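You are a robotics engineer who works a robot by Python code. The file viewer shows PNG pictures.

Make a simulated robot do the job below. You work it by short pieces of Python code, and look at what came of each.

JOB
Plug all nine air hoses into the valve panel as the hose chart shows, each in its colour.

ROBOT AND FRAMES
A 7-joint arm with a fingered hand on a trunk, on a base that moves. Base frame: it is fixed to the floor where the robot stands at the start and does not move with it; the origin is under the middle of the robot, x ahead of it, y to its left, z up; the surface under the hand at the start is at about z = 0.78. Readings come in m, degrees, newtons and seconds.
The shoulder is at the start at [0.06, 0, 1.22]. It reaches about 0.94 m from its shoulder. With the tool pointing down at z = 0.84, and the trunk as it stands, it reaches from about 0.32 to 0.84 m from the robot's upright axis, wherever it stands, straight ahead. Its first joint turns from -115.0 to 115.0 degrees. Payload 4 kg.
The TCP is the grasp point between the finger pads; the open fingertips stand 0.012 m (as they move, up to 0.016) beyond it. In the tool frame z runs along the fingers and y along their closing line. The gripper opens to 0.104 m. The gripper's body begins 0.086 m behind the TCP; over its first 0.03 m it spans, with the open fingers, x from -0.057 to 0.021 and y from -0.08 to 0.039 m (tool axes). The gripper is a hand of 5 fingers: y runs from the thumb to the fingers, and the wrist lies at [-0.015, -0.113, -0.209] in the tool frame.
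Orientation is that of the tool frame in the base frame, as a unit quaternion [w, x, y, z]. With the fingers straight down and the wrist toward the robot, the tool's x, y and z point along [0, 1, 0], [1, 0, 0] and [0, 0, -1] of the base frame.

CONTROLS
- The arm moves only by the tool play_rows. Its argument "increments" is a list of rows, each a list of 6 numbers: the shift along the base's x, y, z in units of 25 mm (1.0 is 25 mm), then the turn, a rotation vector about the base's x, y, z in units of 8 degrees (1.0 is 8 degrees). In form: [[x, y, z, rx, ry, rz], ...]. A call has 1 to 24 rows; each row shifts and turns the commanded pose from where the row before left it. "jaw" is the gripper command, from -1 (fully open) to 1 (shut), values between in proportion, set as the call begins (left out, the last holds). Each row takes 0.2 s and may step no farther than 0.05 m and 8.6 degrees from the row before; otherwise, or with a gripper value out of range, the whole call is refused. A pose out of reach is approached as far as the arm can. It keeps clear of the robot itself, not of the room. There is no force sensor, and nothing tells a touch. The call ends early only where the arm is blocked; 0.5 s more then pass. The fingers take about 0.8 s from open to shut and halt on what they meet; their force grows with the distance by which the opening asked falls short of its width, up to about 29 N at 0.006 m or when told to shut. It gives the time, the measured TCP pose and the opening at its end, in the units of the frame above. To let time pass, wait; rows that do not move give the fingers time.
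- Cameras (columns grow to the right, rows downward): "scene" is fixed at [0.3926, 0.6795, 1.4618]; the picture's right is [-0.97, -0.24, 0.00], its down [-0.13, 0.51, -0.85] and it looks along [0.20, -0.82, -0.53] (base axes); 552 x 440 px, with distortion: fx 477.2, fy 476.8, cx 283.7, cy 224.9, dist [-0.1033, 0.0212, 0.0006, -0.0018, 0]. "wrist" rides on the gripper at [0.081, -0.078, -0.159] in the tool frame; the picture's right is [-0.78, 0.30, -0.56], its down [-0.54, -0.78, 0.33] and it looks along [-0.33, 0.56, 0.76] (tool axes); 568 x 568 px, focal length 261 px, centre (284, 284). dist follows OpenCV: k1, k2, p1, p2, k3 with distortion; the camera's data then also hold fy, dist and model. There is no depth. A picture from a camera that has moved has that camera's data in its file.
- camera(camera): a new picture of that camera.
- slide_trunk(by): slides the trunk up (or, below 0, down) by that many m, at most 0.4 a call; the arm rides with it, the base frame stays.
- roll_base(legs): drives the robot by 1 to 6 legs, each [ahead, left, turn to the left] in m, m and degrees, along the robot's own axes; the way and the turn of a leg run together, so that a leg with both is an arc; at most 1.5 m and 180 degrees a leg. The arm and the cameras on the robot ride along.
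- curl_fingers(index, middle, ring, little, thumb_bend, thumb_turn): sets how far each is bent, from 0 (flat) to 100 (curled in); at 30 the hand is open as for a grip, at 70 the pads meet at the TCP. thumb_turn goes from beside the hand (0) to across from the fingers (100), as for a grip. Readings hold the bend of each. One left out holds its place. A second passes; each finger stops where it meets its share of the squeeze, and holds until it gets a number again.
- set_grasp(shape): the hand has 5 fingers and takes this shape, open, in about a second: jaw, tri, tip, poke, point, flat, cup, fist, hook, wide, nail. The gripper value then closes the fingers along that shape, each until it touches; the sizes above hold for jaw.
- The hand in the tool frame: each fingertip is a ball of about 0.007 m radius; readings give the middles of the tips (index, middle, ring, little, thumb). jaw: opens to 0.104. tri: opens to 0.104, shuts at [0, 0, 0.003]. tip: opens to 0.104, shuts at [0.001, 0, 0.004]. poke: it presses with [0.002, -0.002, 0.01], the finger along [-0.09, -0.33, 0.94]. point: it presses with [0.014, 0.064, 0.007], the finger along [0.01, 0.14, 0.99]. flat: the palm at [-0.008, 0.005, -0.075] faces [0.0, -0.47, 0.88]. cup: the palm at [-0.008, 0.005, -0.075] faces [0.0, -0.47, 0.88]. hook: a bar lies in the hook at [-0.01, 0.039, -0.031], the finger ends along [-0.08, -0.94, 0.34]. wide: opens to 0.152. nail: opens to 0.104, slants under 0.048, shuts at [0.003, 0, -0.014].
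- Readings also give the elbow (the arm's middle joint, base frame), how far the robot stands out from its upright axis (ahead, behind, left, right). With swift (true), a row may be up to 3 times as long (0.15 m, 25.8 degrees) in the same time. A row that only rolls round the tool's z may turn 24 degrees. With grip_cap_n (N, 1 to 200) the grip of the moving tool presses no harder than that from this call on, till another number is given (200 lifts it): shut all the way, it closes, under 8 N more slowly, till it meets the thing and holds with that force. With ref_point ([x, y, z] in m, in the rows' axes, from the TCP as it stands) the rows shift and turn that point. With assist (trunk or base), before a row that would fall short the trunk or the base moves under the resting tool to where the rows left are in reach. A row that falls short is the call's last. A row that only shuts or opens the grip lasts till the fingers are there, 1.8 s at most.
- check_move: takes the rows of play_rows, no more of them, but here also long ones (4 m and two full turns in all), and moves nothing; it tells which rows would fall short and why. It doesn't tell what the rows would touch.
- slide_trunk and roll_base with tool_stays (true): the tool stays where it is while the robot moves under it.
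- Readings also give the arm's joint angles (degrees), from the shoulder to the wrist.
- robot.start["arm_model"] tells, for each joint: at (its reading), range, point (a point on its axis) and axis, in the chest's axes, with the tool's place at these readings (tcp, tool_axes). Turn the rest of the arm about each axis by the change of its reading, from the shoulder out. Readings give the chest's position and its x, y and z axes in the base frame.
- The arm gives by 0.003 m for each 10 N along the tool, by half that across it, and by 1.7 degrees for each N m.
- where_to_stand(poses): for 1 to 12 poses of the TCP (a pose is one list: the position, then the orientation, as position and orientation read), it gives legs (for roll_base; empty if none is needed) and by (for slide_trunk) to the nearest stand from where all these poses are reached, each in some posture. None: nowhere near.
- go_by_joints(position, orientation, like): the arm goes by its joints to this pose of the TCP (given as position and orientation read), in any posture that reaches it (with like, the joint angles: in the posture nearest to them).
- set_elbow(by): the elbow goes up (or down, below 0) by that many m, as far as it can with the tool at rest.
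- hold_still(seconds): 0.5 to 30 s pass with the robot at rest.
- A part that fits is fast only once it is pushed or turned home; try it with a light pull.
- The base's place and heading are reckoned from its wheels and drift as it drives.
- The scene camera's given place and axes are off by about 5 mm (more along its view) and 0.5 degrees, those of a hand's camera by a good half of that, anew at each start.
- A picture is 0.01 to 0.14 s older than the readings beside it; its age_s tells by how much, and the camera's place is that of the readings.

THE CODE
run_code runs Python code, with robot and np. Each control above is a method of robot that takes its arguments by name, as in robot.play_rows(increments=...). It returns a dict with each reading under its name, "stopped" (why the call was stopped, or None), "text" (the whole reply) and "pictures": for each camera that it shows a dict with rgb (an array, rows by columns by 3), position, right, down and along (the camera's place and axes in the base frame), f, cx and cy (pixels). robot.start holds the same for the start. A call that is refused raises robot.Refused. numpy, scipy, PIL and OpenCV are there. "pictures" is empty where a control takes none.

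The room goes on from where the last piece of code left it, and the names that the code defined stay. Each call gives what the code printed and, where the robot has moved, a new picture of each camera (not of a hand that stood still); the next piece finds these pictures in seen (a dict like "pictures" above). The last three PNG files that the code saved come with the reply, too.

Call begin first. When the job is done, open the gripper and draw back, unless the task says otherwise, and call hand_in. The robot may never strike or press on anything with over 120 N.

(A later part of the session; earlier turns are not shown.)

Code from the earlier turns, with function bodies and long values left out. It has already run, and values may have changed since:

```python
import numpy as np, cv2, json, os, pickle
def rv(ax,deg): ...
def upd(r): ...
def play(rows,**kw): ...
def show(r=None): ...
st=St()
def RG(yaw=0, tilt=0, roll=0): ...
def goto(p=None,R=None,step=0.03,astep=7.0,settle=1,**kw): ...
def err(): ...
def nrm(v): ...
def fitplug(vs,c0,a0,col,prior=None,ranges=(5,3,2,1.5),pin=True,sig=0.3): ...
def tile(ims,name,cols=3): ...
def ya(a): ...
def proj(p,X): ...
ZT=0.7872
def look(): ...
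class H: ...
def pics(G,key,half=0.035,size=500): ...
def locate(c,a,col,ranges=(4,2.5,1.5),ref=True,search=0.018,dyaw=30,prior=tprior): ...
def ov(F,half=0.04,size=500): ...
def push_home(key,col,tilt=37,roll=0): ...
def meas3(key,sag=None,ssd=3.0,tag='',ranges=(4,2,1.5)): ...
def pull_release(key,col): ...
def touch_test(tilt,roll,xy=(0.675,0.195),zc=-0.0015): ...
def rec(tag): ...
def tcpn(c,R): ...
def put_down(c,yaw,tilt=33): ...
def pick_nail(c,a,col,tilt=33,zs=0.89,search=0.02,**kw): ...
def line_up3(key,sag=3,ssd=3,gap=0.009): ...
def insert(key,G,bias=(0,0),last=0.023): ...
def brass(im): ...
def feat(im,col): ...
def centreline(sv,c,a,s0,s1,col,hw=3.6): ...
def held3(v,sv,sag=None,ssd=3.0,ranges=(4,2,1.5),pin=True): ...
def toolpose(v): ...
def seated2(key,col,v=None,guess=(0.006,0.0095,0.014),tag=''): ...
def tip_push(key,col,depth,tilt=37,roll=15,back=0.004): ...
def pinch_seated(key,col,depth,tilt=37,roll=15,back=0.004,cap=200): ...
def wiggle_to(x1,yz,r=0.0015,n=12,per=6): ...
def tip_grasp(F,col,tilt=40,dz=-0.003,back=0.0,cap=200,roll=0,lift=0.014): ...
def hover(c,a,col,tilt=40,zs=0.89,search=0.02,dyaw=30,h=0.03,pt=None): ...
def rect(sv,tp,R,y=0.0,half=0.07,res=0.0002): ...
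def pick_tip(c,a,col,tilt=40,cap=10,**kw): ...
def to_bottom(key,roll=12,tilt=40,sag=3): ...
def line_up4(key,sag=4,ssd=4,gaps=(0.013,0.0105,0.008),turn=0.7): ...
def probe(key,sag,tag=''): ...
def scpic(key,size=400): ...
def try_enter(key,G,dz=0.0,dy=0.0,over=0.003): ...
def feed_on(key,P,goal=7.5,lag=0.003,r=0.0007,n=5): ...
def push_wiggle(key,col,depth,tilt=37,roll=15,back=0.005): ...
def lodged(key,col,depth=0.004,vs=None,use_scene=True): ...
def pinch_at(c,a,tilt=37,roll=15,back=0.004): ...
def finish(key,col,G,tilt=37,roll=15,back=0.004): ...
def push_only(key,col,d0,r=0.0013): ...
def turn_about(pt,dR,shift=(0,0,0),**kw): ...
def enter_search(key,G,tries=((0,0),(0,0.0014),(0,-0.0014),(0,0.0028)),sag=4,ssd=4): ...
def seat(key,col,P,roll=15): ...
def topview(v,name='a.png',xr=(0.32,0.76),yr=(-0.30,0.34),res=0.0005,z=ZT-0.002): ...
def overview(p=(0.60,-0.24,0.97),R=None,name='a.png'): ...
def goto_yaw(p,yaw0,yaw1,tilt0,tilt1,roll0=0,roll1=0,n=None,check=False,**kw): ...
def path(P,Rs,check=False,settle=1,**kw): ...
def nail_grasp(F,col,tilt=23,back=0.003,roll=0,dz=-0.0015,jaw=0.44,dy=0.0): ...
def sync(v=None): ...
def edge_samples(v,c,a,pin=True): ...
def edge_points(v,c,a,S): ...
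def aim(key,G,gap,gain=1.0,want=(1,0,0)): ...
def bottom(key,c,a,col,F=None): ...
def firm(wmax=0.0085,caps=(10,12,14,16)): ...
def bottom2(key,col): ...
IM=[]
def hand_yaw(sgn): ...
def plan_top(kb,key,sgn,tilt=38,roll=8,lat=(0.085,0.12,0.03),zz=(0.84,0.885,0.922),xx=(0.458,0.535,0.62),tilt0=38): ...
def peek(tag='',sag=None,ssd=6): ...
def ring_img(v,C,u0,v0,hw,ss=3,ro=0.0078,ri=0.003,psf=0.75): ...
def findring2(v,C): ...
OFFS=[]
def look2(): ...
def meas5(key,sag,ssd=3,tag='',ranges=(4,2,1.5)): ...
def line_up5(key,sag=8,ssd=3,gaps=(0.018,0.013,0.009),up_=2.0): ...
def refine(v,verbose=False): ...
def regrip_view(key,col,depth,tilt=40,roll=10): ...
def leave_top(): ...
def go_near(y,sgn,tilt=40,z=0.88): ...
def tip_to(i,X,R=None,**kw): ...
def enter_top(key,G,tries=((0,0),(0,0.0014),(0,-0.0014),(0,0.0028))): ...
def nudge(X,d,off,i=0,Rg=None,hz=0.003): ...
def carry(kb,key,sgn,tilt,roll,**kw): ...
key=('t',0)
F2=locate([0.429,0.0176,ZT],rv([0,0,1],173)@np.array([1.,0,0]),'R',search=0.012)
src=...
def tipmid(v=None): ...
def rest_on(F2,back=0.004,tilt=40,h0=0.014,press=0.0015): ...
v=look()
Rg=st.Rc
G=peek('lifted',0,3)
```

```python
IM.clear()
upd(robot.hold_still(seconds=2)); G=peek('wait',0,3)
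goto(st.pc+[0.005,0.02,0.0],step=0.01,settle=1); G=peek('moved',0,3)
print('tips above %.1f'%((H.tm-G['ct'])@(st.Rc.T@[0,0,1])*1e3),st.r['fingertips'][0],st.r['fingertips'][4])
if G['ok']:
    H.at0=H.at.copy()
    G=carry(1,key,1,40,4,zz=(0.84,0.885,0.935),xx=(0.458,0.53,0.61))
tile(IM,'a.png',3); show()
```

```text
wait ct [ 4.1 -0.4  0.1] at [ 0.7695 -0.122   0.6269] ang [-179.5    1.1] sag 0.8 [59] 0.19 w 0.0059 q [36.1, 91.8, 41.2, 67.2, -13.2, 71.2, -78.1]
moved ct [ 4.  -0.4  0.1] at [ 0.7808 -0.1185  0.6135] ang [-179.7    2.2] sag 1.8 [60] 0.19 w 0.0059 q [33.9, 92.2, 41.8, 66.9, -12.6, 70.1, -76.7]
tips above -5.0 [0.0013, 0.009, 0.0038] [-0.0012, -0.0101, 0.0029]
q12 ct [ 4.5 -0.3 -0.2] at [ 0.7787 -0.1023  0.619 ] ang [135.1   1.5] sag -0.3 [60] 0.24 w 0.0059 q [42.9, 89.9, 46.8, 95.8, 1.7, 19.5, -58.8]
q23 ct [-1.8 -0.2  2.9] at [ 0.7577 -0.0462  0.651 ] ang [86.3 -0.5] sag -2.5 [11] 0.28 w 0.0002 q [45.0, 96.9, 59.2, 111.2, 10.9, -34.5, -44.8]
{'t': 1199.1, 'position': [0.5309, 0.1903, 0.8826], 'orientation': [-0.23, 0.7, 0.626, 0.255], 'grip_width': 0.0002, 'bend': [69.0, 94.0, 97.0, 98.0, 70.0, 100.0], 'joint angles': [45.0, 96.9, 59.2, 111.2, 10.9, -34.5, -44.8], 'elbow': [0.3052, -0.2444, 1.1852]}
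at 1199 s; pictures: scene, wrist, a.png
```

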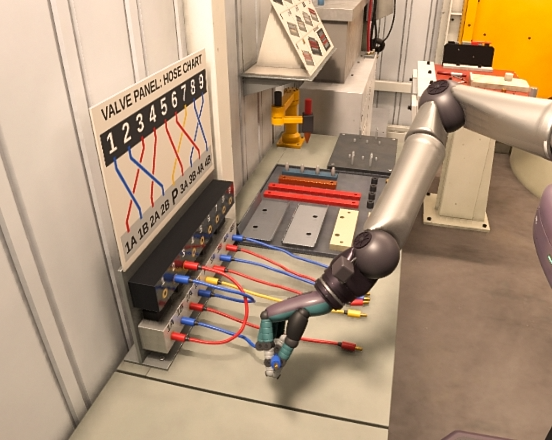

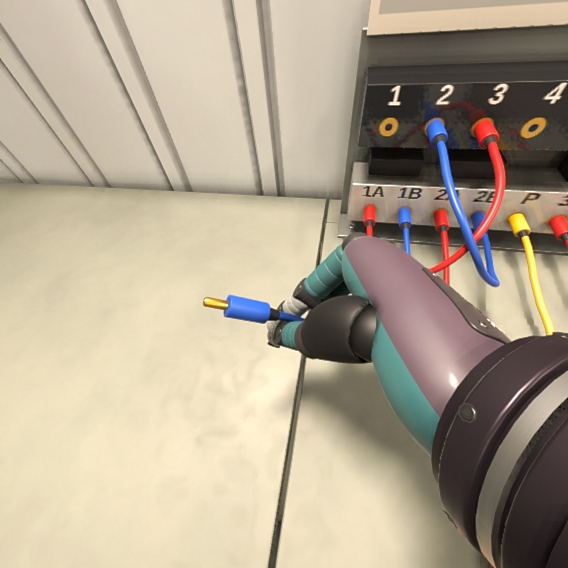

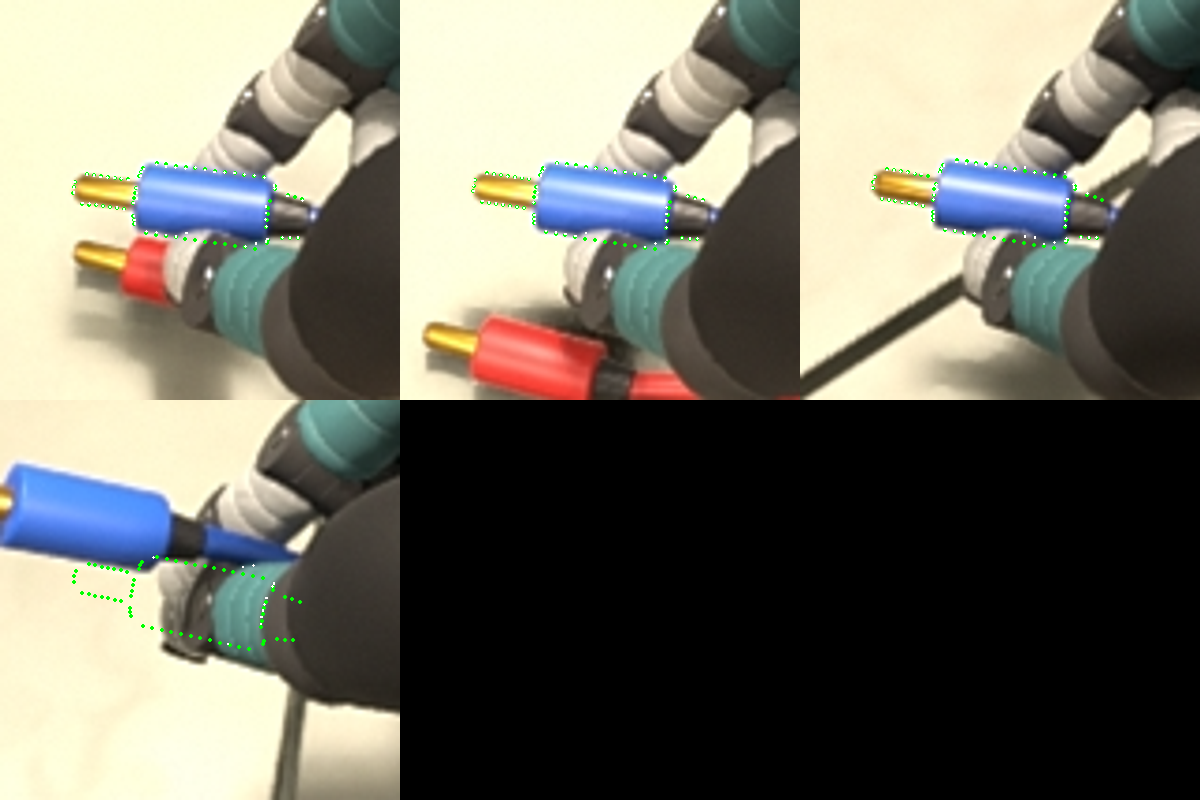

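```python
IM.clear()
goto_yaw([0.50,0.17,0.83],hand_yaw(1),125,40,40,settle=0)
goto_yaw([0.485,0.12,0.797],125,160,40,40,settle=2); IM.append(cv2.resize(look()['rgb'][200:500,150:450],(400,400)))
play([[0]*6]*5,jaw=0.5); IM.append(cv2.resize(look()['rgb'][200:500,150:450],(400,400)))
goto(st.pc+[0,0,0.05],step=0.008,settle=2); v=look(); topview(v,'b.png',xr=(0.36,0.62),yr=(-0.05,0.27))
tile(IM,'a.png',3)
```

```text
at 1207 s; pictures: scene, wrist, b.png, a.png
```

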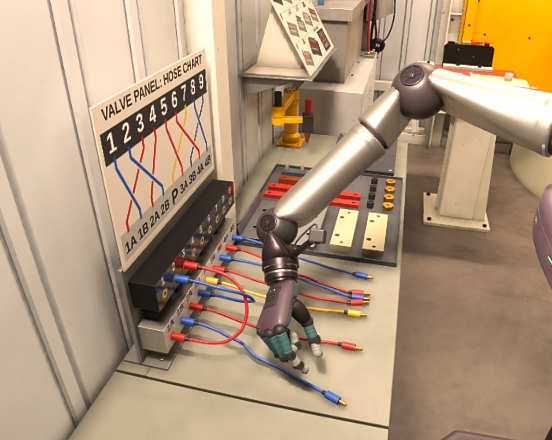

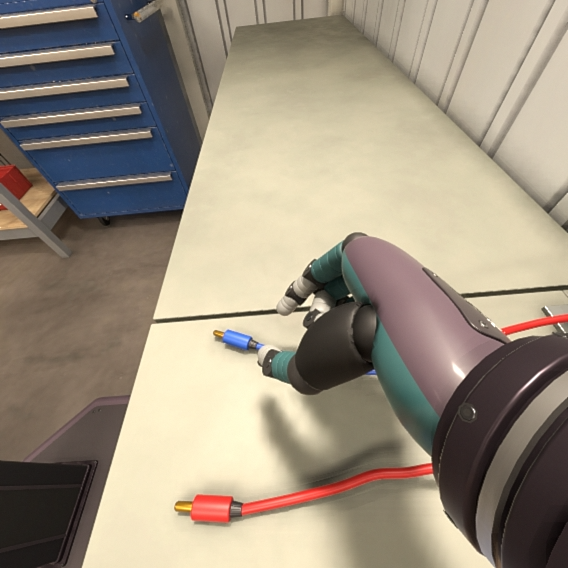

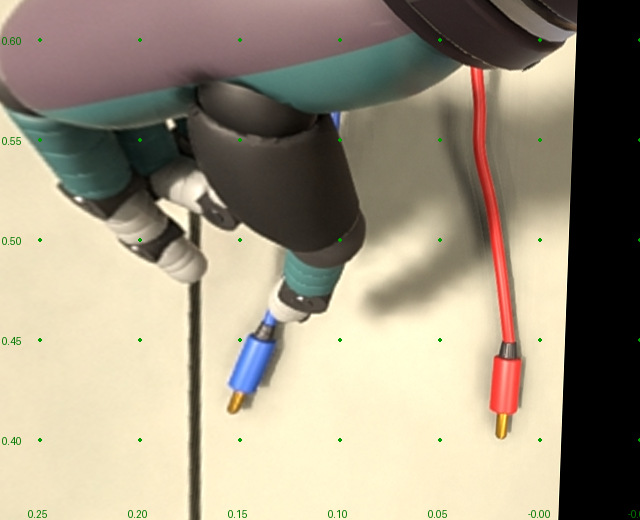

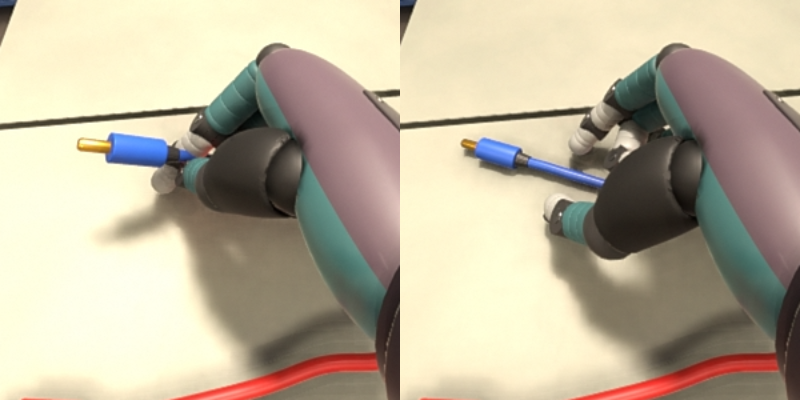

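```python
src='''
def recentre(F2,col,back=0.005,tilt=40,h0=0.014,cap=12):
    a=nrm(F2['a']*[1,1,0]); Rg=RG(ya(a)[0],tilt); X=F2['c']-back*a; X[2]=ZT+h0
    tm=tipmid(); tm[1]=(tm[1]+H.ct[1])/2; p=X-Rg@tm-F2['off']; upv=Rg.T@[0,0,1]
    goto(p+[0,0,0.018],Rg,step=0.008,settle=0); goto(p+[0,0,0.009],step=0.004,settle=2); G=peek('above')
    if not G['ok']: return G
    goto(p+[0,0,0.0012],step=0.002,settle=2)
    play([[0]*6]*4,jaw=0.78); c=X+(G['ct']-tm)@(Rg.T@a)*a; 
    for i in range(4):
        v=look(); G=fitplug([v],c,a,col,ranges=(6,4,2,1.5),prior=lambda c,a:[(c[2]-ZT-h0)/0.0015,a[2]/0.06]); G['v']=v; c=G['c']
        ct=v['tR'].T@(c-v['tp']); e=ct@upv+0.0026
        print(' open: ct',(ct*1e3).round(1),'ang',ya(G['a']),G['n'],round(G['rms'],2),'plug z %.1f'%((c[2]-ZT)*1e3),'plug above grip %.1f'%(e*1e3))
        if G['n'][0]<30 or abs(e)>0.007: IM.append(ov(G,size=400)); G['ok']=False; return G
        if abs(e)<0.0007: break
        goto(st.pc+[0,0,e*0.9],step=0.001,settle=3)
    IM.append(ov(G,size=400))
    play([[0]*6],jaw=1,grip_cap_n=6); play([[0]*6]*1); play([[0]*6]*3,grip_cap_n=cap)
    H.ct=ct; H.at=Rg.T@a; H.at0=H.at.copy()
    goto(st.pc+[0.002,0,0.015],step=0.004,settle=3); G=peek('lifted',0,3); G['above']=(H.tm-G['ct'])@upv*1e3
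    print('tips above %.1f'%G['above'],st.r['fingertips'][0],st.r['fingertips'][4]); return G
'''
open('lib37.py','w').write(src); exec(src)
IM.clear()
F=hover([0.437,0.144,ZT],rv([0,0,1],157)@np.array([1.,0,0]),'B',tilt=40,search=0.015,zs=0.84)
if F['ok']:
    G=tip_grasp(F,'B',40,dz=-0.002,cap=10,back=0.0015); IM.append(ov(G,size=400))
    if G['ok']:
        goto(st.pc+[0.004,-0.004,0.012],step=0.008,settle=0)
        Rg=RG(173,40); goto(np.array([0.437,0.052,0.822])-Rg@H.ct,Rg,step=0.012,astep=4,settle=2); G=peek('over')
        F2=locate([0.428,0.0176,ZT],rv([0,0,1],175)@np.array([1.,0,0]),'R',search=0.012); IM.append(ov(F2,size=400))
        if G['ok'] and F2['ok']: G=recentre(F2,'B')
tile(IM,'a.png',4)
```

```text
locate 0.74 [0.4384 0.1425 0.7872] [157.5  -0.3] [45] 0.21 off [-1.  -0.5 -0.3]
grasp: touch [ 0.6 -1.   4.2] tip h [1.4 4.3] c0 [ 1.8 -0.8  7.2] w 0.0037 ct [ 0.3 -1.8  6.1] tips above plug 1.5 ang [161.4  -1.5] [52] 0.21 True
over ct [ 1.1 -2.2  6.2] at [ 0.806  -0.0037  0.5918] ang [173.3   3.9] sag 3.7 [50] 0.19 w 0.0037 q [33.9, 90.8, 42.2, 69.7, -11.8, 68.2, -75.7]
locate 0.97 [0.4283 0.0174 0.7872] [174.7  -0.1] [63] 0.23 off [-0.5 -0.5  0.6]
above ct [-0.6 -1.8  7.6] at [ 0.7296 -0.0862  0.6785] ang [179.6  -2.6] sag -2.9 [49] 0.24 w 0.0036 q [35.6, 92.4, 40.5, 66.7, -13.1, 71.6, -79.4]
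 open: ct [ 0.7 -1.7  5.4] ang [-177.7   -1.4] [55] 0.26 plug z 13.4 plug above grip -1.1
 open: ct [ 1.1 -1.5  4.7] ang [-177.7   -0.9] [52] 0.25 plug z 13.5 plug above grip -0.3
lifted ct [-1.  -2.   5.8] at [ 0.7355 -0.1969  0.6483] ang [-174.2   -1. ] sag -1.4 [52] 0.21 w 0.008 q [35.6, 91.8, 40.6, 66.9, -12.8, 71.9, -79.2]
tips above 2.7 [0.0001, 0.0099, 0.004] [0.0004, -0.0137, 0.0026]
at 1232 s; pictures: scene, wrist, a.png
```

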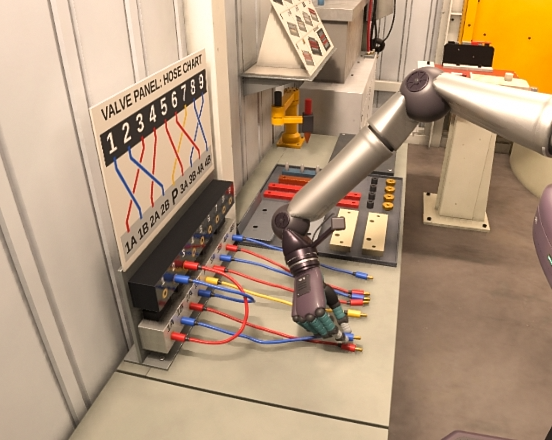

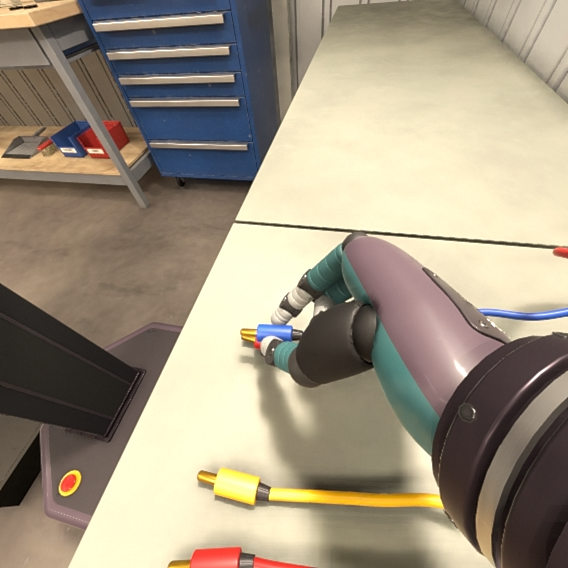

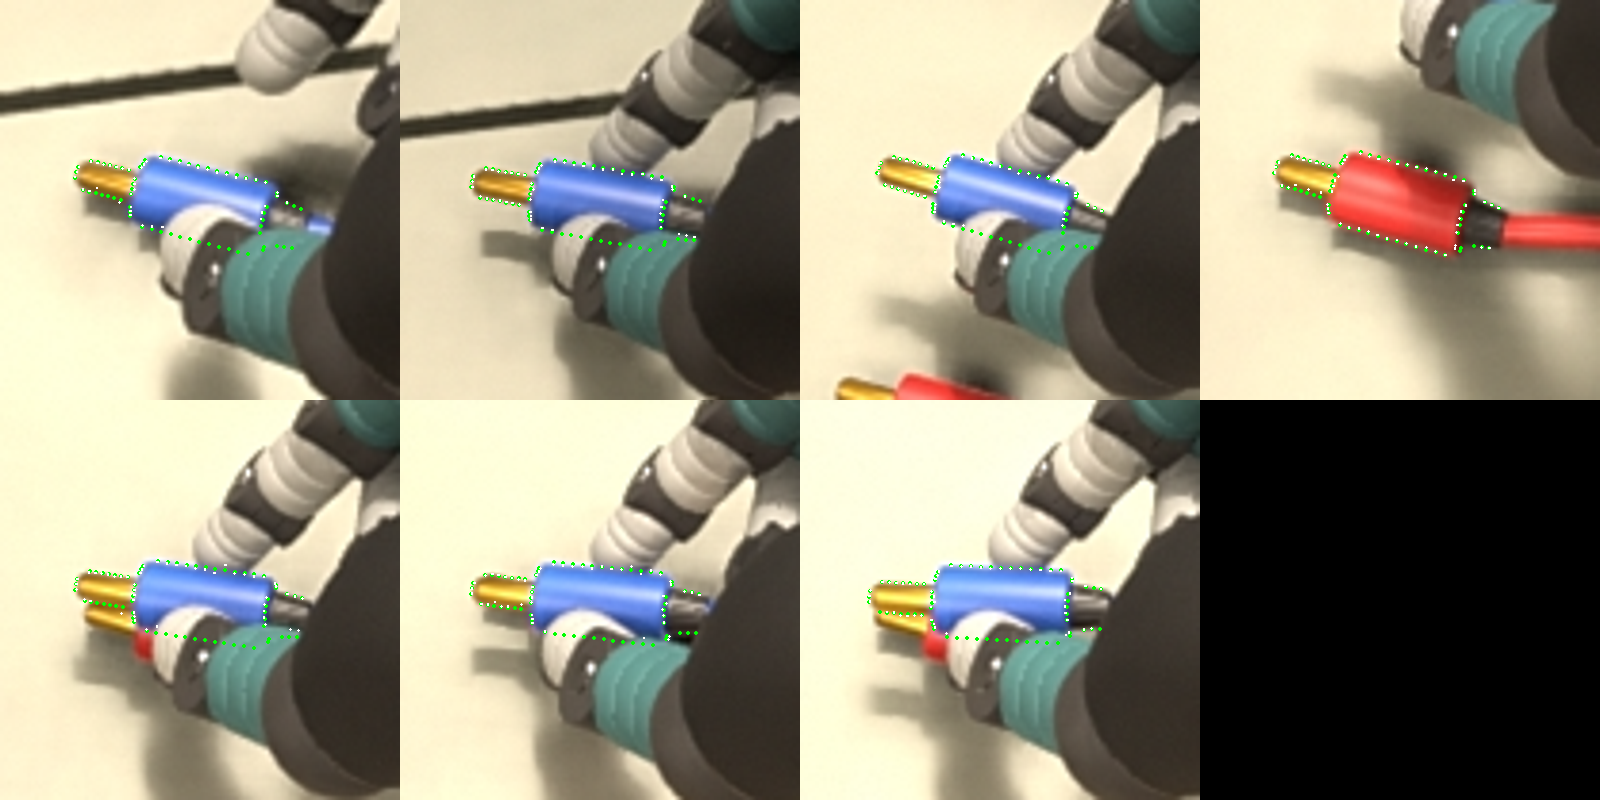

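```python
src=open('lib37.py').read().replace('cap=12):','cap=12,tgt=-0.0014):').replace('e=ct@upv+0.0026','e=ct@upv-tgt').replace('abs(e)<0.0007','abs(e)<0.0005')
open('lib37.py','w').write(src); exec(src)
IM.clear()
goto(st.pc+[0.0,0.03,0.006],step=0.008,settle=2); G=peek('over')
F2=locate([0.428,0.0176,ZT],rv([0,0,1],175)@np.array([1.,0,0]),'R',search=0.012); IM.append(ov(F2,size=400))
if G['ok'] and F2['ok']: G=recentre(F2,'B',back=0.006)
tile(IM,'a.png',3)
```

```text
over ct [-0.8 -2.1  5.5] at [ 0.7674 -0.1928  0.6115] ang [-174.3    1.8] sag 1.5 [51] 0.18 w 0.008 q [33.4, 91.0, 41.5, 69.1, -11.9, 69.3, -76.9]
locate 0.98 [0.4279 0.0188 0.7872] [174.9  -0.4] [64] 0.24 off [-1.2 -1.7  0.1]
above ct [-1.  -2.3  5.5] at [ 0.748  -0.1923  0.6353] ang [-173.8    0. ] sag -0.3 [52] 0.23 w 0.008 q [35.0, 92.2, 40.2, 66.4, -12.7, 71.8, -79.6]
 open: ct [ 0.5 -3.3  4.3] ang [-174.6   -0.7] [55] 0.25 plug z 13.7 plug above grip -1.6
 open: ct [ 0.5 -1.7  4.4] ang [-177.2   -0.5] [55] 0.25 plug z 13.9 plug above grip -1.7
 open: ct [ 2.5 -1.3  2. ] ang [-175.8    0.9] [56] 0.25 plug z 15.0 plug above grip 1.5
 open: ct [ 2.4 -1.3  1.6] ang [-173.6    1.7] [55] 0.28 plug z 16.0 plug above grip 1.7
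lifted ct [ 2.8 -2.1  0.5] at [ 0.8017 -0.1661  0.5741] ang [-175.3    4.7] sag 4.4 [58] 0.2 w 0.0077 q [35.0, 91.5, 40.4, 66.8, -12.4, 72.1, -79.4]
tips above -3.7 [0.001, 0.0098, 0.0036] [0.0004, -0.0141, 0.0037]
at 1248 s; pictures: scene, wrist, a.png
```

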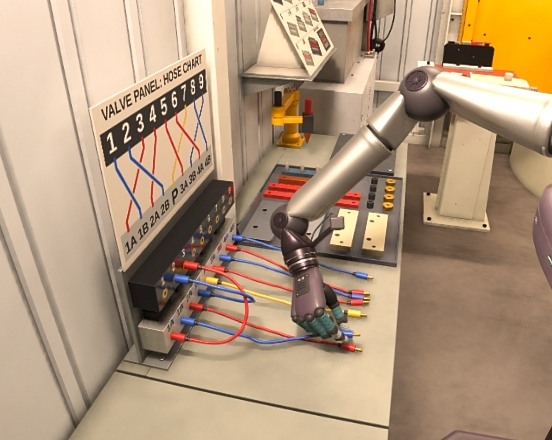

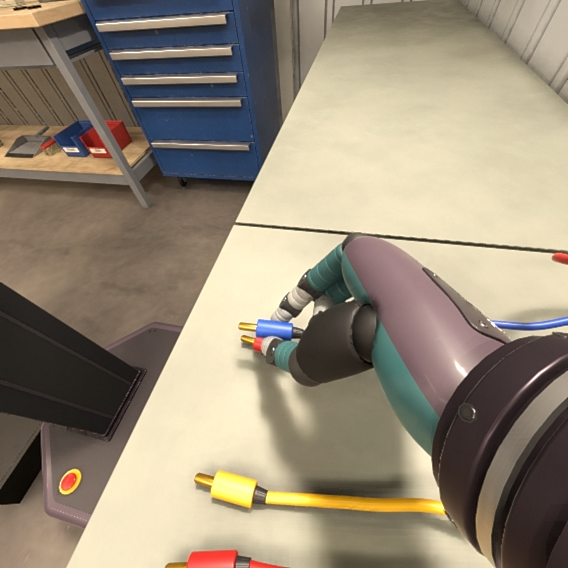

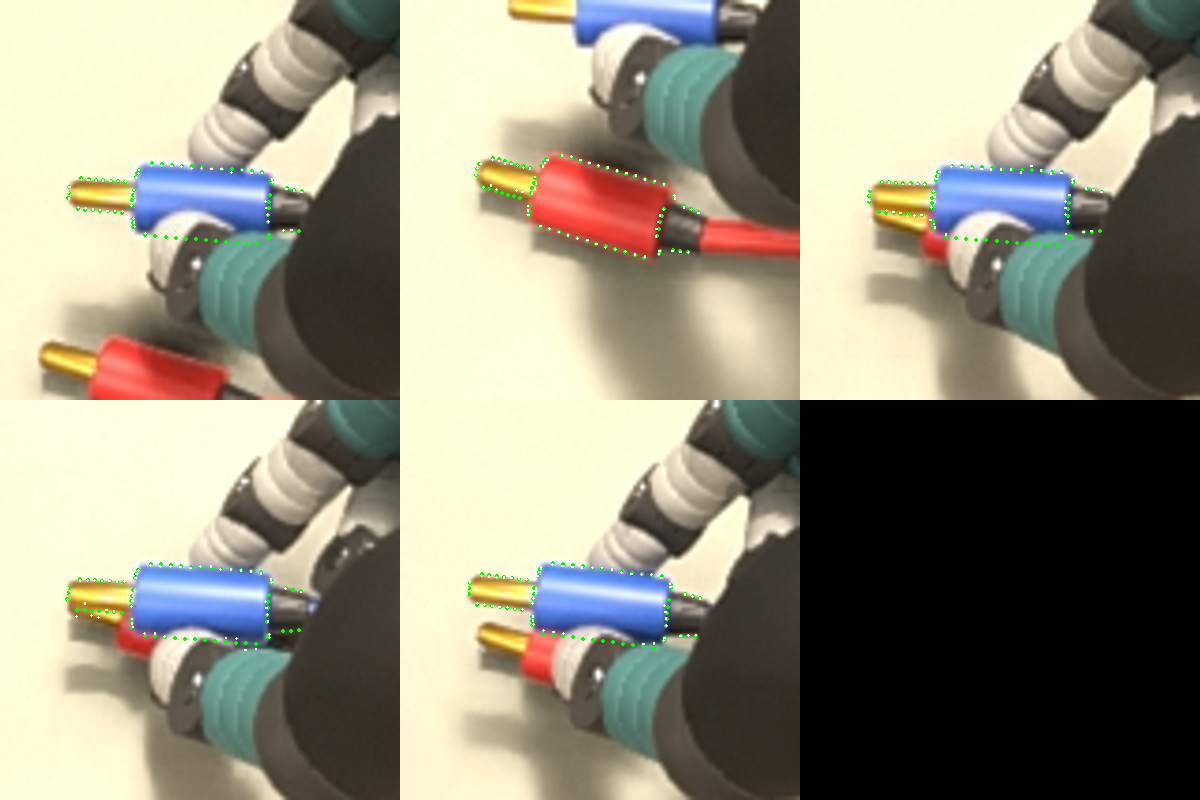

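```python
IM.clear()
play([[0]*6]*2,grip_cap_n=10)
goto(st.pc+[0.003,0.02,0.002],step=0.008,settle=1); G=peek('moved',0,4)
if G['ok']:
    G=carry(1,key,1,40,4,zz=(0.84,0.885,0.935),xx=(0.458,0.53,0.61))
tile(IM,'a.png',3); show()
```

```text
moved ct [ 3.  -1.8  0.5] at [ 0.832  -0.1636  0.5302] ang [-175.4    7.7] sag 7.5 [58] 0.2 w 0.0069 q [33.2, 91.4, 41.0, 67.1, -11.7, 70.9, -77.9]
q12 ct [ 3.1 -2.1 -0.2] at [ 0.8545 -0.1352  0.5016] ang [138.2   9.6] sag 9.6 [54] 0.21 w 0.0078 q [42.1, 89.5, 46.4, 95.2, 3.2, 20.6, -60.2]
q23 ct [ 3.3 -2.5 -0.3] at [ 0.872  -0.068   0.4847] ang [88.2 11.2] sag 10.9 [52] 0.19 w 0.006 q [45.3, 97.5, 59.7, 110.8, 11.7, -33.8, -46.5]
q34 ct [-1.5 -1.2  2.3] at [ 0.9534 -0.028   0.3005] ang [37.3 21.1] sag 22.5 [4] 0.1 w 0.0001 q [33.4, 99.6, 75.2, 106.7, 25.7, -82.2, -27.6]
{'t': 1259.3, 'position': [0.613, 0.1398, 0.9335], 'orientation': [-0.117, 0.899, 0.289, 0.309], 'grip_width': 0.0001, 'bend': [68.0, 94.0, 96.0, 98.0, 69.0, 100.0], 'joint angles': [33.4, 99.6, 75.2, 106.7, 25.7, -82.2, -27.6], 'elbow': [0.3474, -0.1906, 1.159]}
at 1259 s; pictures: scene, wrist, a.png
```

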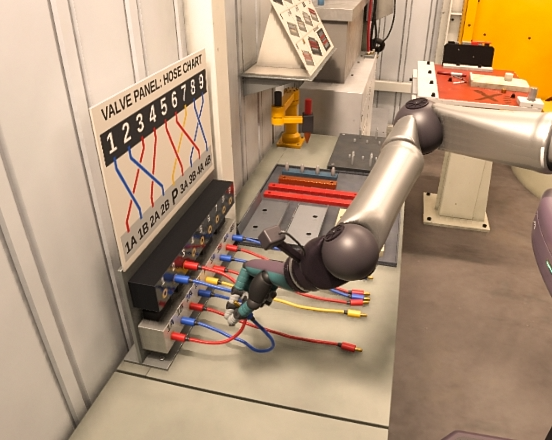

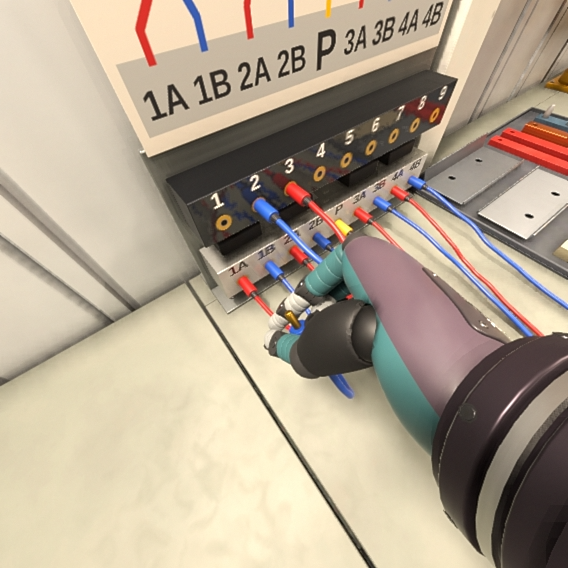

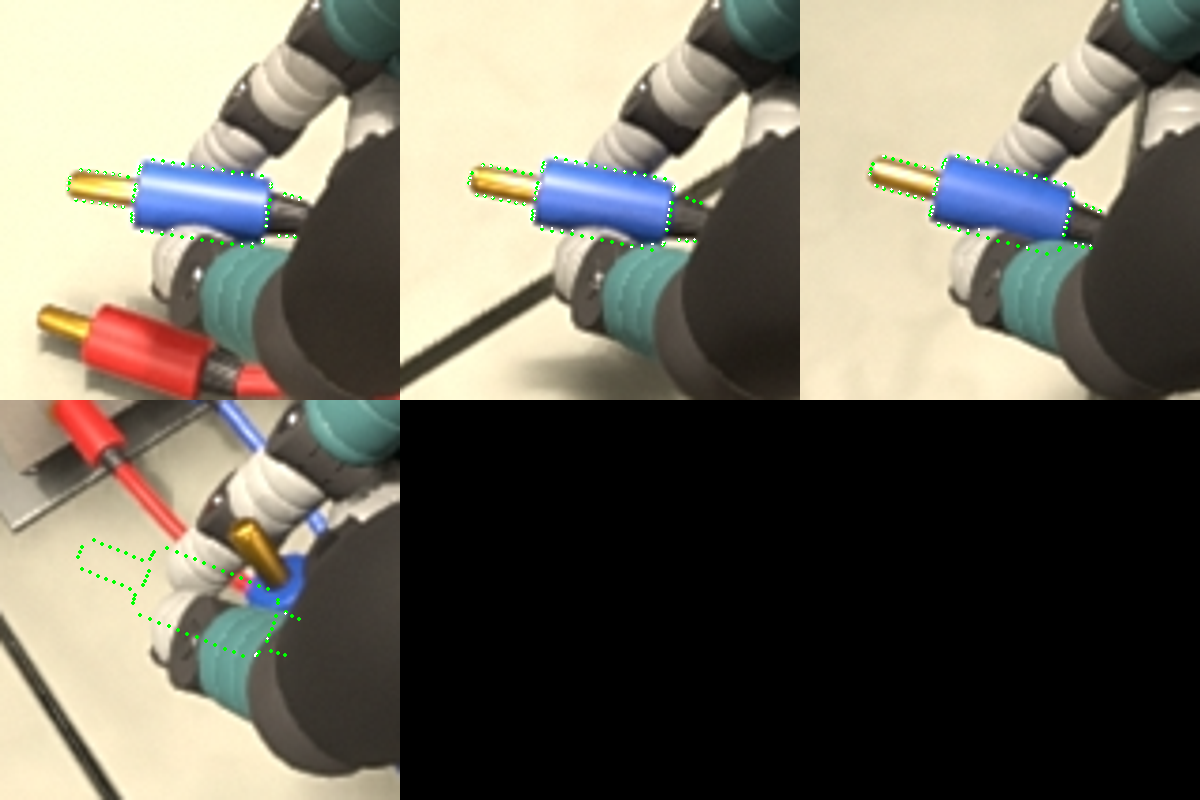

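```python
IM.clear()
goto_yaw([0.56,0.16,0.88],hand_yaw(1),90,40,40,settle=0); IM.append(cv2.resize(look()['rgb'][200:500,150:450],(400,400)))
goto_yaw([0.50,0.14,0.825],90,135,40,40,settle=0)
goto_yaw([0.475,0.11,0.797],135,165,40,40,settle=2); IM.append(cv2.resize(look()['rgb'][200:500,150:450],(400,400)))
play([[0]*6]*5,jaw=0.5); IM.append(cv2.resize(look()['rgb'][200:500,150:450],(400,400)))
goto(st.pc+[0,0,0.05],step=0.008,settle=2); v=look(); topview(v,'b.png',xr=(0.36,0.62),yr=(-0.05,0.27))
tile(IM,'a.png',3)
```

```text
at 1270 s; pictures: scene, wrist, b.png, a.png
```

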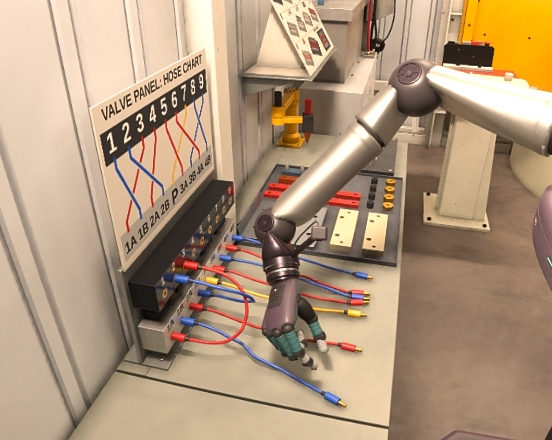

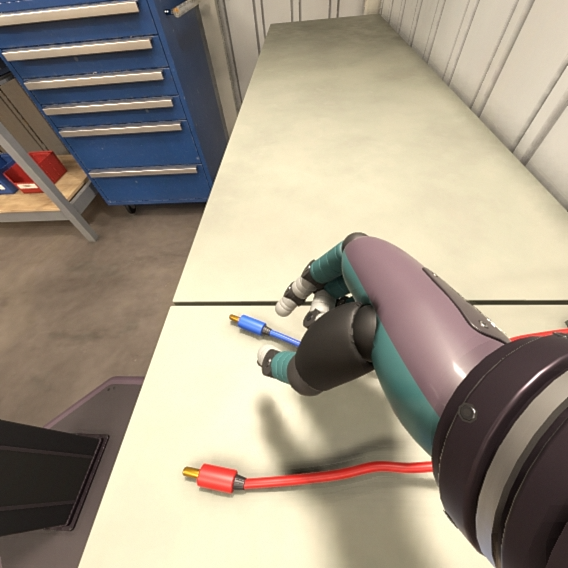

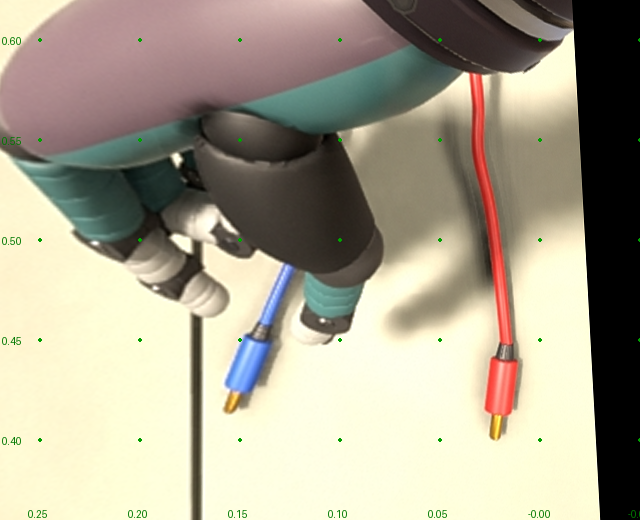

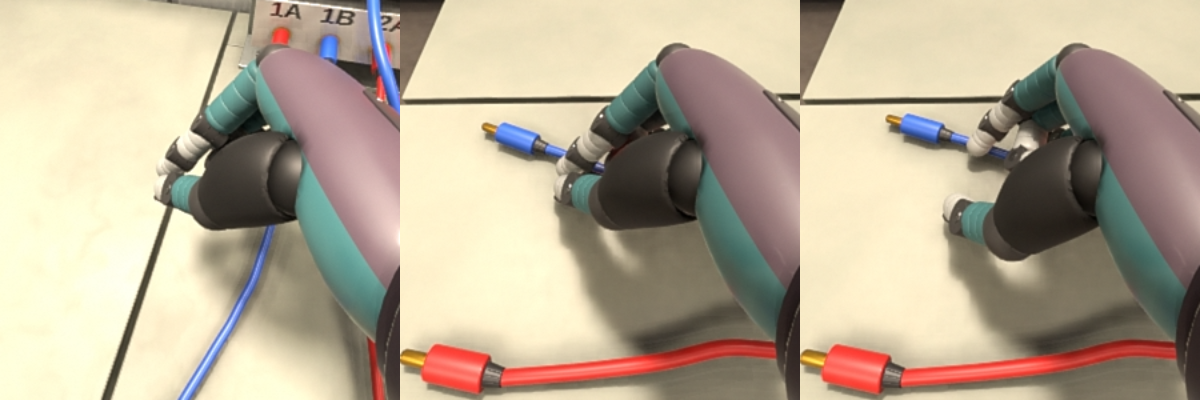

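```python
src='''
def fuse(G,w=0.4):
    sv=G['sv']; m=centreline(sv,G['c'],G['a'],0.017,0.023,'Y'); d=G['d'].copy()
    if m:
        r=nrm(G['tip']-G['v']['position']); X=G['c']+G['a']*m['s']; u=proj(sv,X); k=(proj(sv,X+r*1e-3)-u)@m['n']
        d=d+r*np.clip(w*((m['uv']-u)@m['n'])/k,-1,1)
    return d
def line_up6(key,sag=6,ssd=3,up_=2.0,first=True):
    H.tms=[]; OFFS.clear(); want=rv([0,1,0],-up_)@np.array([1.,0,0]); G=meas5(key,sag,ssd,tag='A',ranges=(6,4,2,1.5))
    for gap in ((0.020,0.015) if first else (0.015,)):
        if not G['ok']: break
        ang=np.degrees(np.arccos(min(1,G['a']@want))); aim(key,G,gap,0.7 if ang>2.0 else 0,want); sag=0.5*sag+0.5*G['sag']; G=meas5(key,sag,ssd,tag='B')
    D=[]
    for i in range(3):
        if not G['ok']: break
        D.append(fuse(G)-st.pc*1e3)
        if i<2:
            e=np.mean(D,0)+st.pc*1e3; e=np.where(np.abs(e)>1.3,e*0.7,0)
            goto(st.pc+[0.0035,-e[1]*1e-3,-e[2]*1e-3],step=0.002,settle=3); G=meas5(key,sag,2.0,tag='C')
    IM.extend(pics(G,key,size=400))
    if not G['ok']: return None
    G['d']=np.average(D,0,weights=[1,1.3,1.6])+st.pc*1e3; print('  fused',(np.array(D)+st.pc*1e3).round(1).tolist(),'->',G['d'].round(1)); return G
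def enter_top(key,G,tries=((0,0),(0,0.0012),(0,-0.0012),(0,0.0024))):
    for i,(dy,dz) in enumerate(tries):
        if G is None or abs(G['d'][1])>2.5 or abs(G['d'][2])>2.8: return None
        vd=G['tip']-G['v']['position']; dy=dy+dz*vd[1]/vd[2]
        P=try_enter(key,G,dz=dz,dy=dy,over=0.0027)
        if not P['good']: return None
        if P['d'][0]>1.7: return P
        print('  on the face'); goto(st.pc+[-0.026,0,0],step=0.004,settle=0); goto(st.pc+[0.004,0,0],step=0.003,settle=3)
        if i<len(tries)-1: G=line_up6(key,P['sag'],4,first=False)
    return None
'''
open('lib38.py','w').write(src); exec(src)
IM.clear()
F=hover([0.438,0.146,ZT],rv([0,0,1],158)@np.array([1.,0,0]),'B',tilt=39,search=0.015,zs=0.84)
G=None
if F['ok']:
    G=tip_grasp(F,'B',39,dz=-0.002,cap=10,back=0.0015); IM.append(ov(G,size=400))
    if G['ok'] and G['ct'][1]<0.0005:
        G=carry(1,key,1,39,4,zz=(0.835,0.885,0.935),xx=(0.462,0.53,0.61),lat=(0.10,0.12,0.03))
tile(IM,'a.png',3); show()
```

```text
locate 0.77 [0.4396 0.1449 0.7871] [157.5  -0.3] [48] 0.2 off [-0.9 -0.1 -0.6]
grasp: touch [-0.5 -0.1  0.9] tip h [2.2 3.7] c0 [ 1.1 -0.8  5.7] w 0.0124 ct [ 1.7 -2.   4.1] tips above plug 0.9 ang [158.9  -0.2] [51] 0.21 True
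q12 ct [ 2.3 -2.1  4.2] at [0.775  0.0134 0.6319] ang [116.5   0.2] sag -0.2 [49] 0.23 w 0.0117 q [45.4, 91.8, 48.6, 102.5, 8.2, 4.1, -60.7]
q23 ct [ 2.  -1.4  5.9] at [0.8406 0.0369 0.5404] ang [73.9  6.4] sag 6.3 [47] 0.2 w 0.0117 q [45.7, 102.3, 63.6, 114.0, 13.0, -46.9, -47.8]
q34 ct [-2.5 -2.9  1.3] at [0.7365 0.3002 0.6062] ang [16.9 -0.9] sag -0.5 [5] 0.1 w 0.0001 q [34.2, 106.0, 79.2, 106.4, 21.1, -85.9, -31.0]
{'t': 1287.1, 'position': [0.613, 0.1391, 0.9369], 'orientation': [-0.114, 0.902, 0.272, 0.316], 'grip_width': 0.0001, 'bend': [70.0, 99.0, 100.0, 100.0, 70.0, 100.0], 'joint angles': [34.2, 106.0, 79.2, 106.4, 21.1, -85.9, -31.0], 'elbow': [0.3377, -0.1892, 1.1283]}
at 1287 s; pictures: scene, wrist, a.png
```

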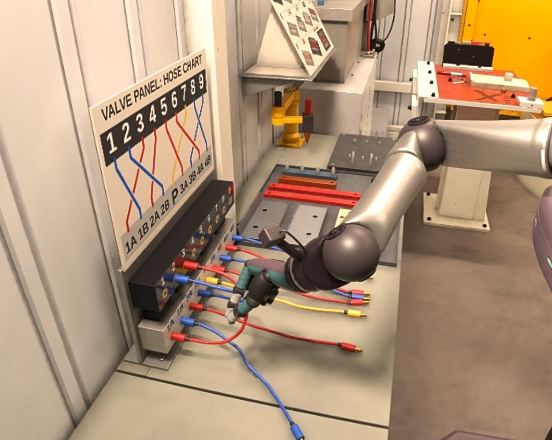

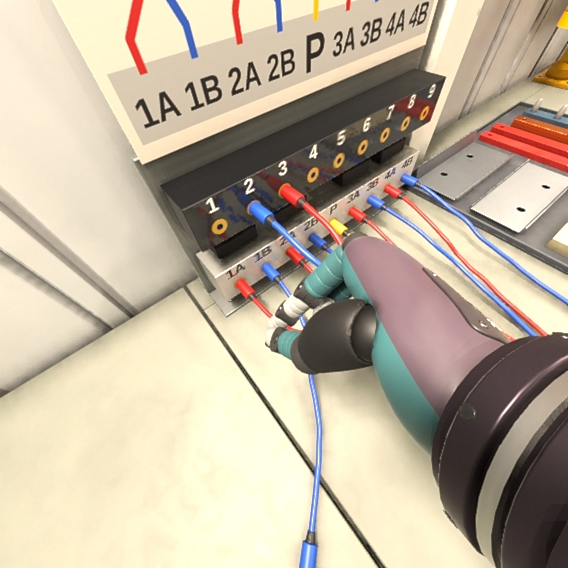

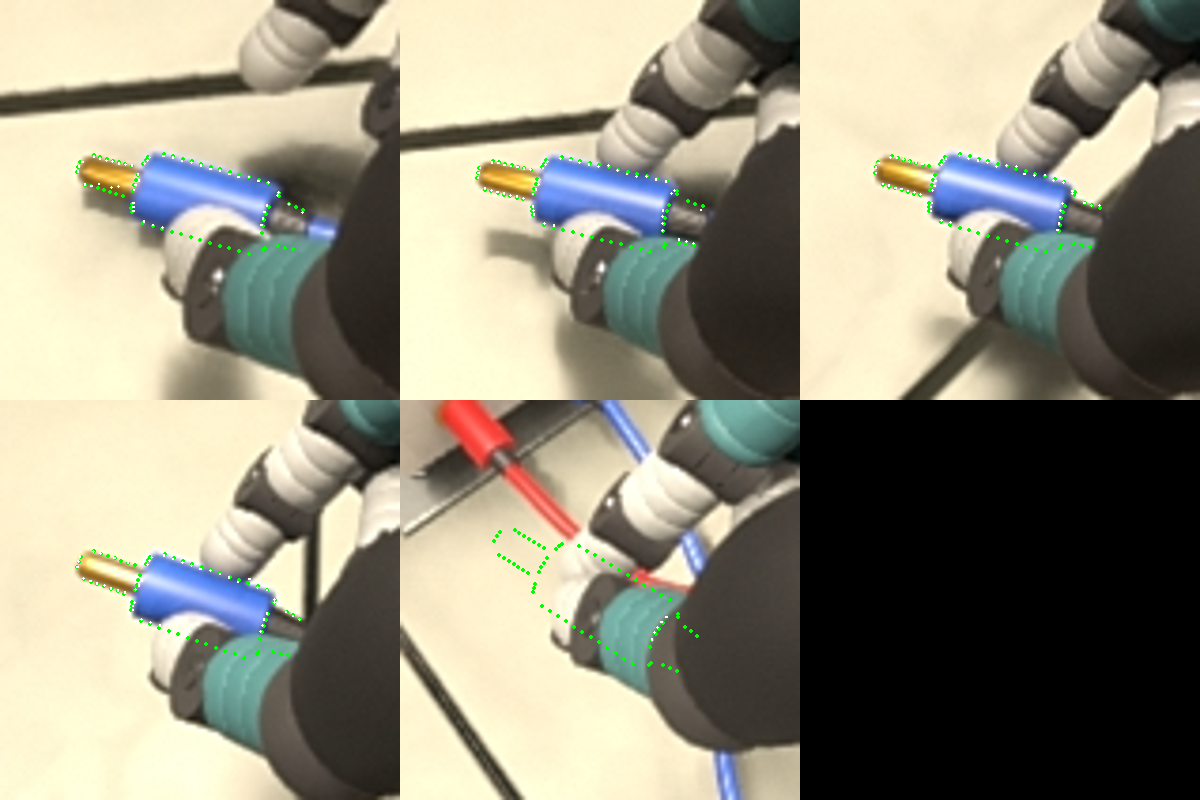

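```python
IM.clear()
play([[0]*6]*2,jaw=0.54)
goto([0.58,0.15,0.97],step=0.015,settle=0)
goto_yaw([0.51,0.20,0.90],hand_yaw(1),120,39,39,settle=1)
for i in range(2):
    r=upd(robot.set_elbow(by=0.15)); print(r['elbow'],r['joint angles'],r['stopped'])
goto(st.pc+[0,0,-0.003],settle=2); print(err())
v=look(); topview(v,'b.png',xr=(0.40,0.66),yr=(0.05,0.37))
```

```text
[0.3713, -0.0205, 1.3844] [3.7, 63.0, 7.3, 98.9, 92.9, 41.7, -103.6] None
[0.3713, -0.0205, 1.3844] [3.7, 63.0, 7.4, 98.9, 92.8, 41.6, -103.5] None
(array([-0.4, -1.1, -1.3]), array([ 0.  ,  0.25, -0.02]))
at 1297 s; pictures: scene, wrist, b.png
```

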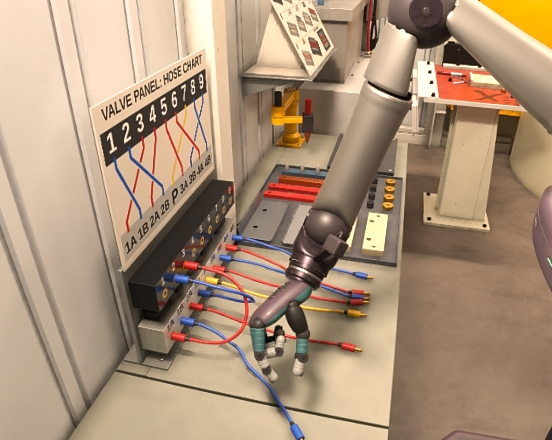

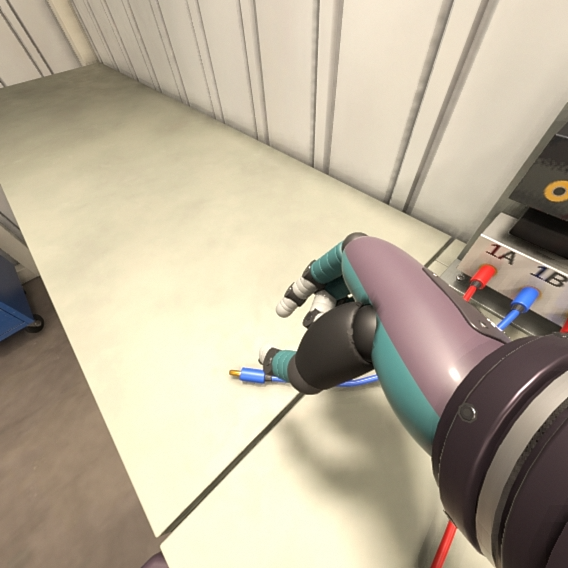

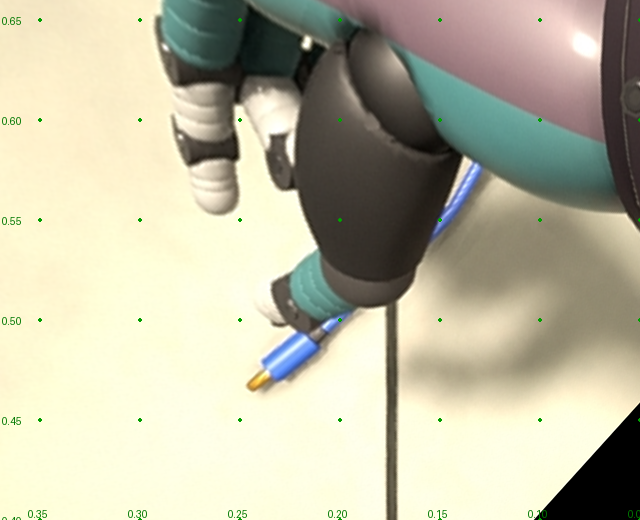

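```python
src='''
def pick3(F,col,tilt=39,dz=-0.002):
    G=tip_grasp(F,col,tilt,dz=dz,cap=10,back=0.0015); IM.append(ov(G,size=400))
    if G['ok']:
        t=st.r['fingertips']; sep=t[0][1]-t[4][1]; print('sep %.1f'%(sep*1e3),t[0],t[4],st.r['bend'])
        G['sep']=sep
    return G
'''
open('lib39.py','w').write(src); exec(src)
IM.clear()
F=hover([0.482,0.224,ZT],rv([0,0,1],130)@np.array([1.,0,0]),'B',tilt=39,search=0.015,zs=0.86)
if F['ok']: G=pick3(F,'B')
tile(IM,'a.png',3); show()
```

```text
locate 0.85 [0.4825 0.224  0.7871] [128.2  -0.2] [54] 0.21 off [-1.1 -1.1 -2. ]
grasp: touch [-0.7  0.4  0.6] tip h [2.8 3.6] c0 [ 0.8 -0.8  5.3] w 0.0106 ct [0.1 0.2 6.5] tips above plug 3.8 ang [130.3  -1.3] [53] 0.18 True
sep 24.5 [0.0019, 0.0125, 0.0039] [0.0021, -0.012, 0.0025] [66.0, 99.0, 100.0, 100.0, 66.0, 100.0]
{'t': 1304.6, 'position': [0.486, 0.2221, 0.8046], 'orientation': [-0.302, 0.413, 0.847, 0.144], 'grip_width': 0.0106, 'bend': [66.0, 99.0, 100.0, 100.0, 66.0, 100.0], 'joint angles': [1.4, 78.2, 8.0, 88.6, 89.4, 42.3, -109.2], 'elbow': [0.4014, -0.0079, 1.2983]}
at 1305 s; pictures: scene, wrist, a.png
```

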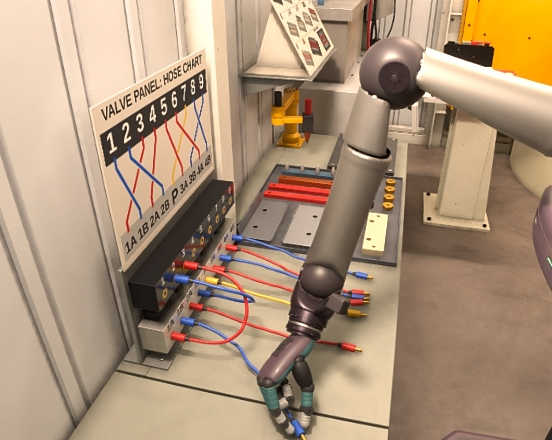

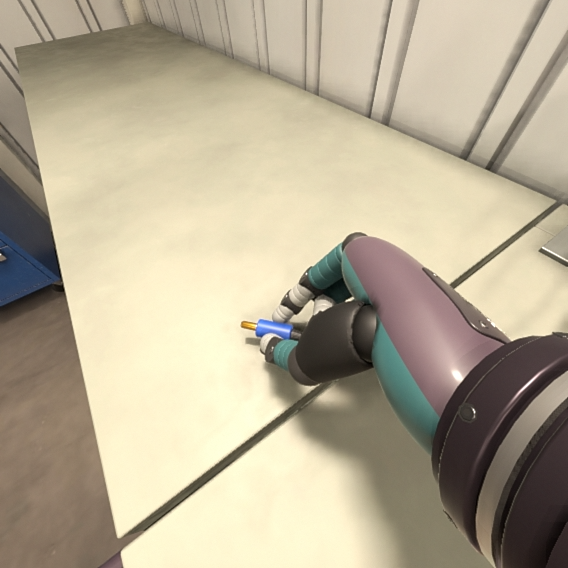

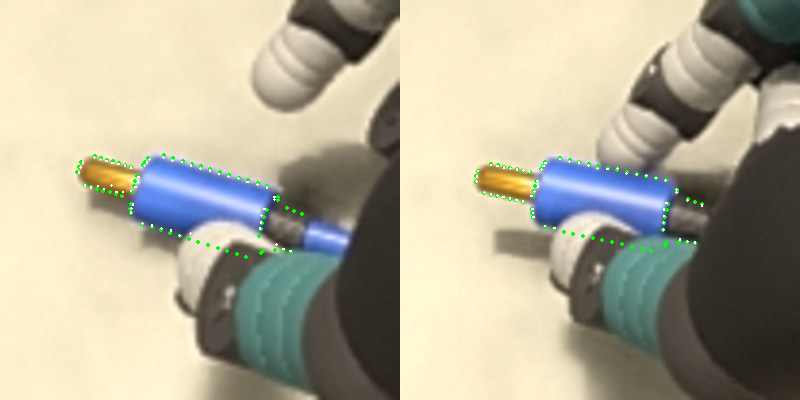

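```python
src='''
def pick3(F,col,tilt=40,dz=-0.0026):
    F=dict(F); F['off']=F['off']*[1,1,0]
    G=tip_grasp(F,col,tilt,dz=dz,cap=10,back=0.0015); IM.append(ov(G,size=400))
    if G['ok']:
        t=st.r['fingertips']; sep=t[0][1]-t[4][1]; print('sep %.1f'%(sep*1e3),t[0],t[4],st.r['bend'])
        G['sep']=sep; G['above']=(H.tm-G['ct'])@(st.Rc.T@[0,0,1])*1e3
        G['good']=st.r['grip_width']<0.009 and G['above']<2.8
    return G
def set_down(G):
    h=G['c'][2]-ZT; goto(st.pc+[0,0,-h+0.0005],step=0.004,settle=1); play([[0]*6]*4,jaw=0.54); goto(st.pc+[0,0,0.022],step=0.008,settle=0)
def pick4(c,a,col,tilt=40,zs=0.84,search=0.015,n=3,F=None):
    for i in range(n):
        if F is None: F=hover(c,a,col,tilt=tilt,search=search,zs=zs)
        if not F['ok']: return None
        G=pick3(F,col,tilt)
        if not G['ok']: return None
        if G['good']: return G
        print('pinch poor, again'); set_down(G); c,a=G['c']*[1,1,0]+[0,0,ZT],nrm(G['a']*[1,1,0]); F=None
    return None
'''
open('lib39.py','w').write(src); exec(src)
IM.clear()
set_down(G)
G=pick4([0.4825,0.224,ZT],rv([0,0,1],129)@np.array([1.,0,0]),'B')
tile(IM,'a.png',3); show()
```

```text
locate 0.83 [0.4822 0.2244 0.7871] [129.8  -0.3] [50] 0.2 off [-1.3 -0.5 -1.7]
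grasp: touch [1.  0.4 3.5] tip h [1.1 2.4] c0 [ 1.9 -0.8  4.3] w 0.0157 ct [ 0.6 -0.4  5.2] tips above plug 2.5 ang [131.8  -1.5] [55] 0.19 True
sep 25.4 [0.0008, 0.0122, 0.0031] [0.0018, -0.0132, 0.002] [67.0, 99.0, 100.0, 100.0, 65.0, 100.0]
pinch poor, again
locate 0.80 [0.4819 0.224  0.7871] [130.2  -0.2] [46] 0.21 off [-1.1 -0.8 -1.2]
grasp: touch [-0.1  0.1  4.3] tip h [0.8 3.4] c0 [ 0.6 -0.8  6.1] w 0.0035 ct [ 0.3 -0.5  4.5] tips above plug 0.6 ang [129.7  -3.2] [50] 0.19 True
sep 23.7 [0.001, 0.0112, 0.0054] [0.0016, -0.0125, 0.0036] [64.0, 100.0, 100.0, 100.0, 68.0, 100.0]
{'t': 1327.5, 'position': [0.4827, 0.2198, 0.8023], 'orientation': [-0.312, 0.395, 0.852, 0.143], 'grip_width': 0.0035, 'bend': [64.0, 100.0, 100.0, 100.0, 68.0, 100.0], 'joint angles': [0.9, 78.5, 6.9, 86.9, 86.0, 44.8, -106.2], 'elbow': [0.404, -0.0068, 1.2906]}
at 1327 s; pictures: scene, wrist, a.png
```

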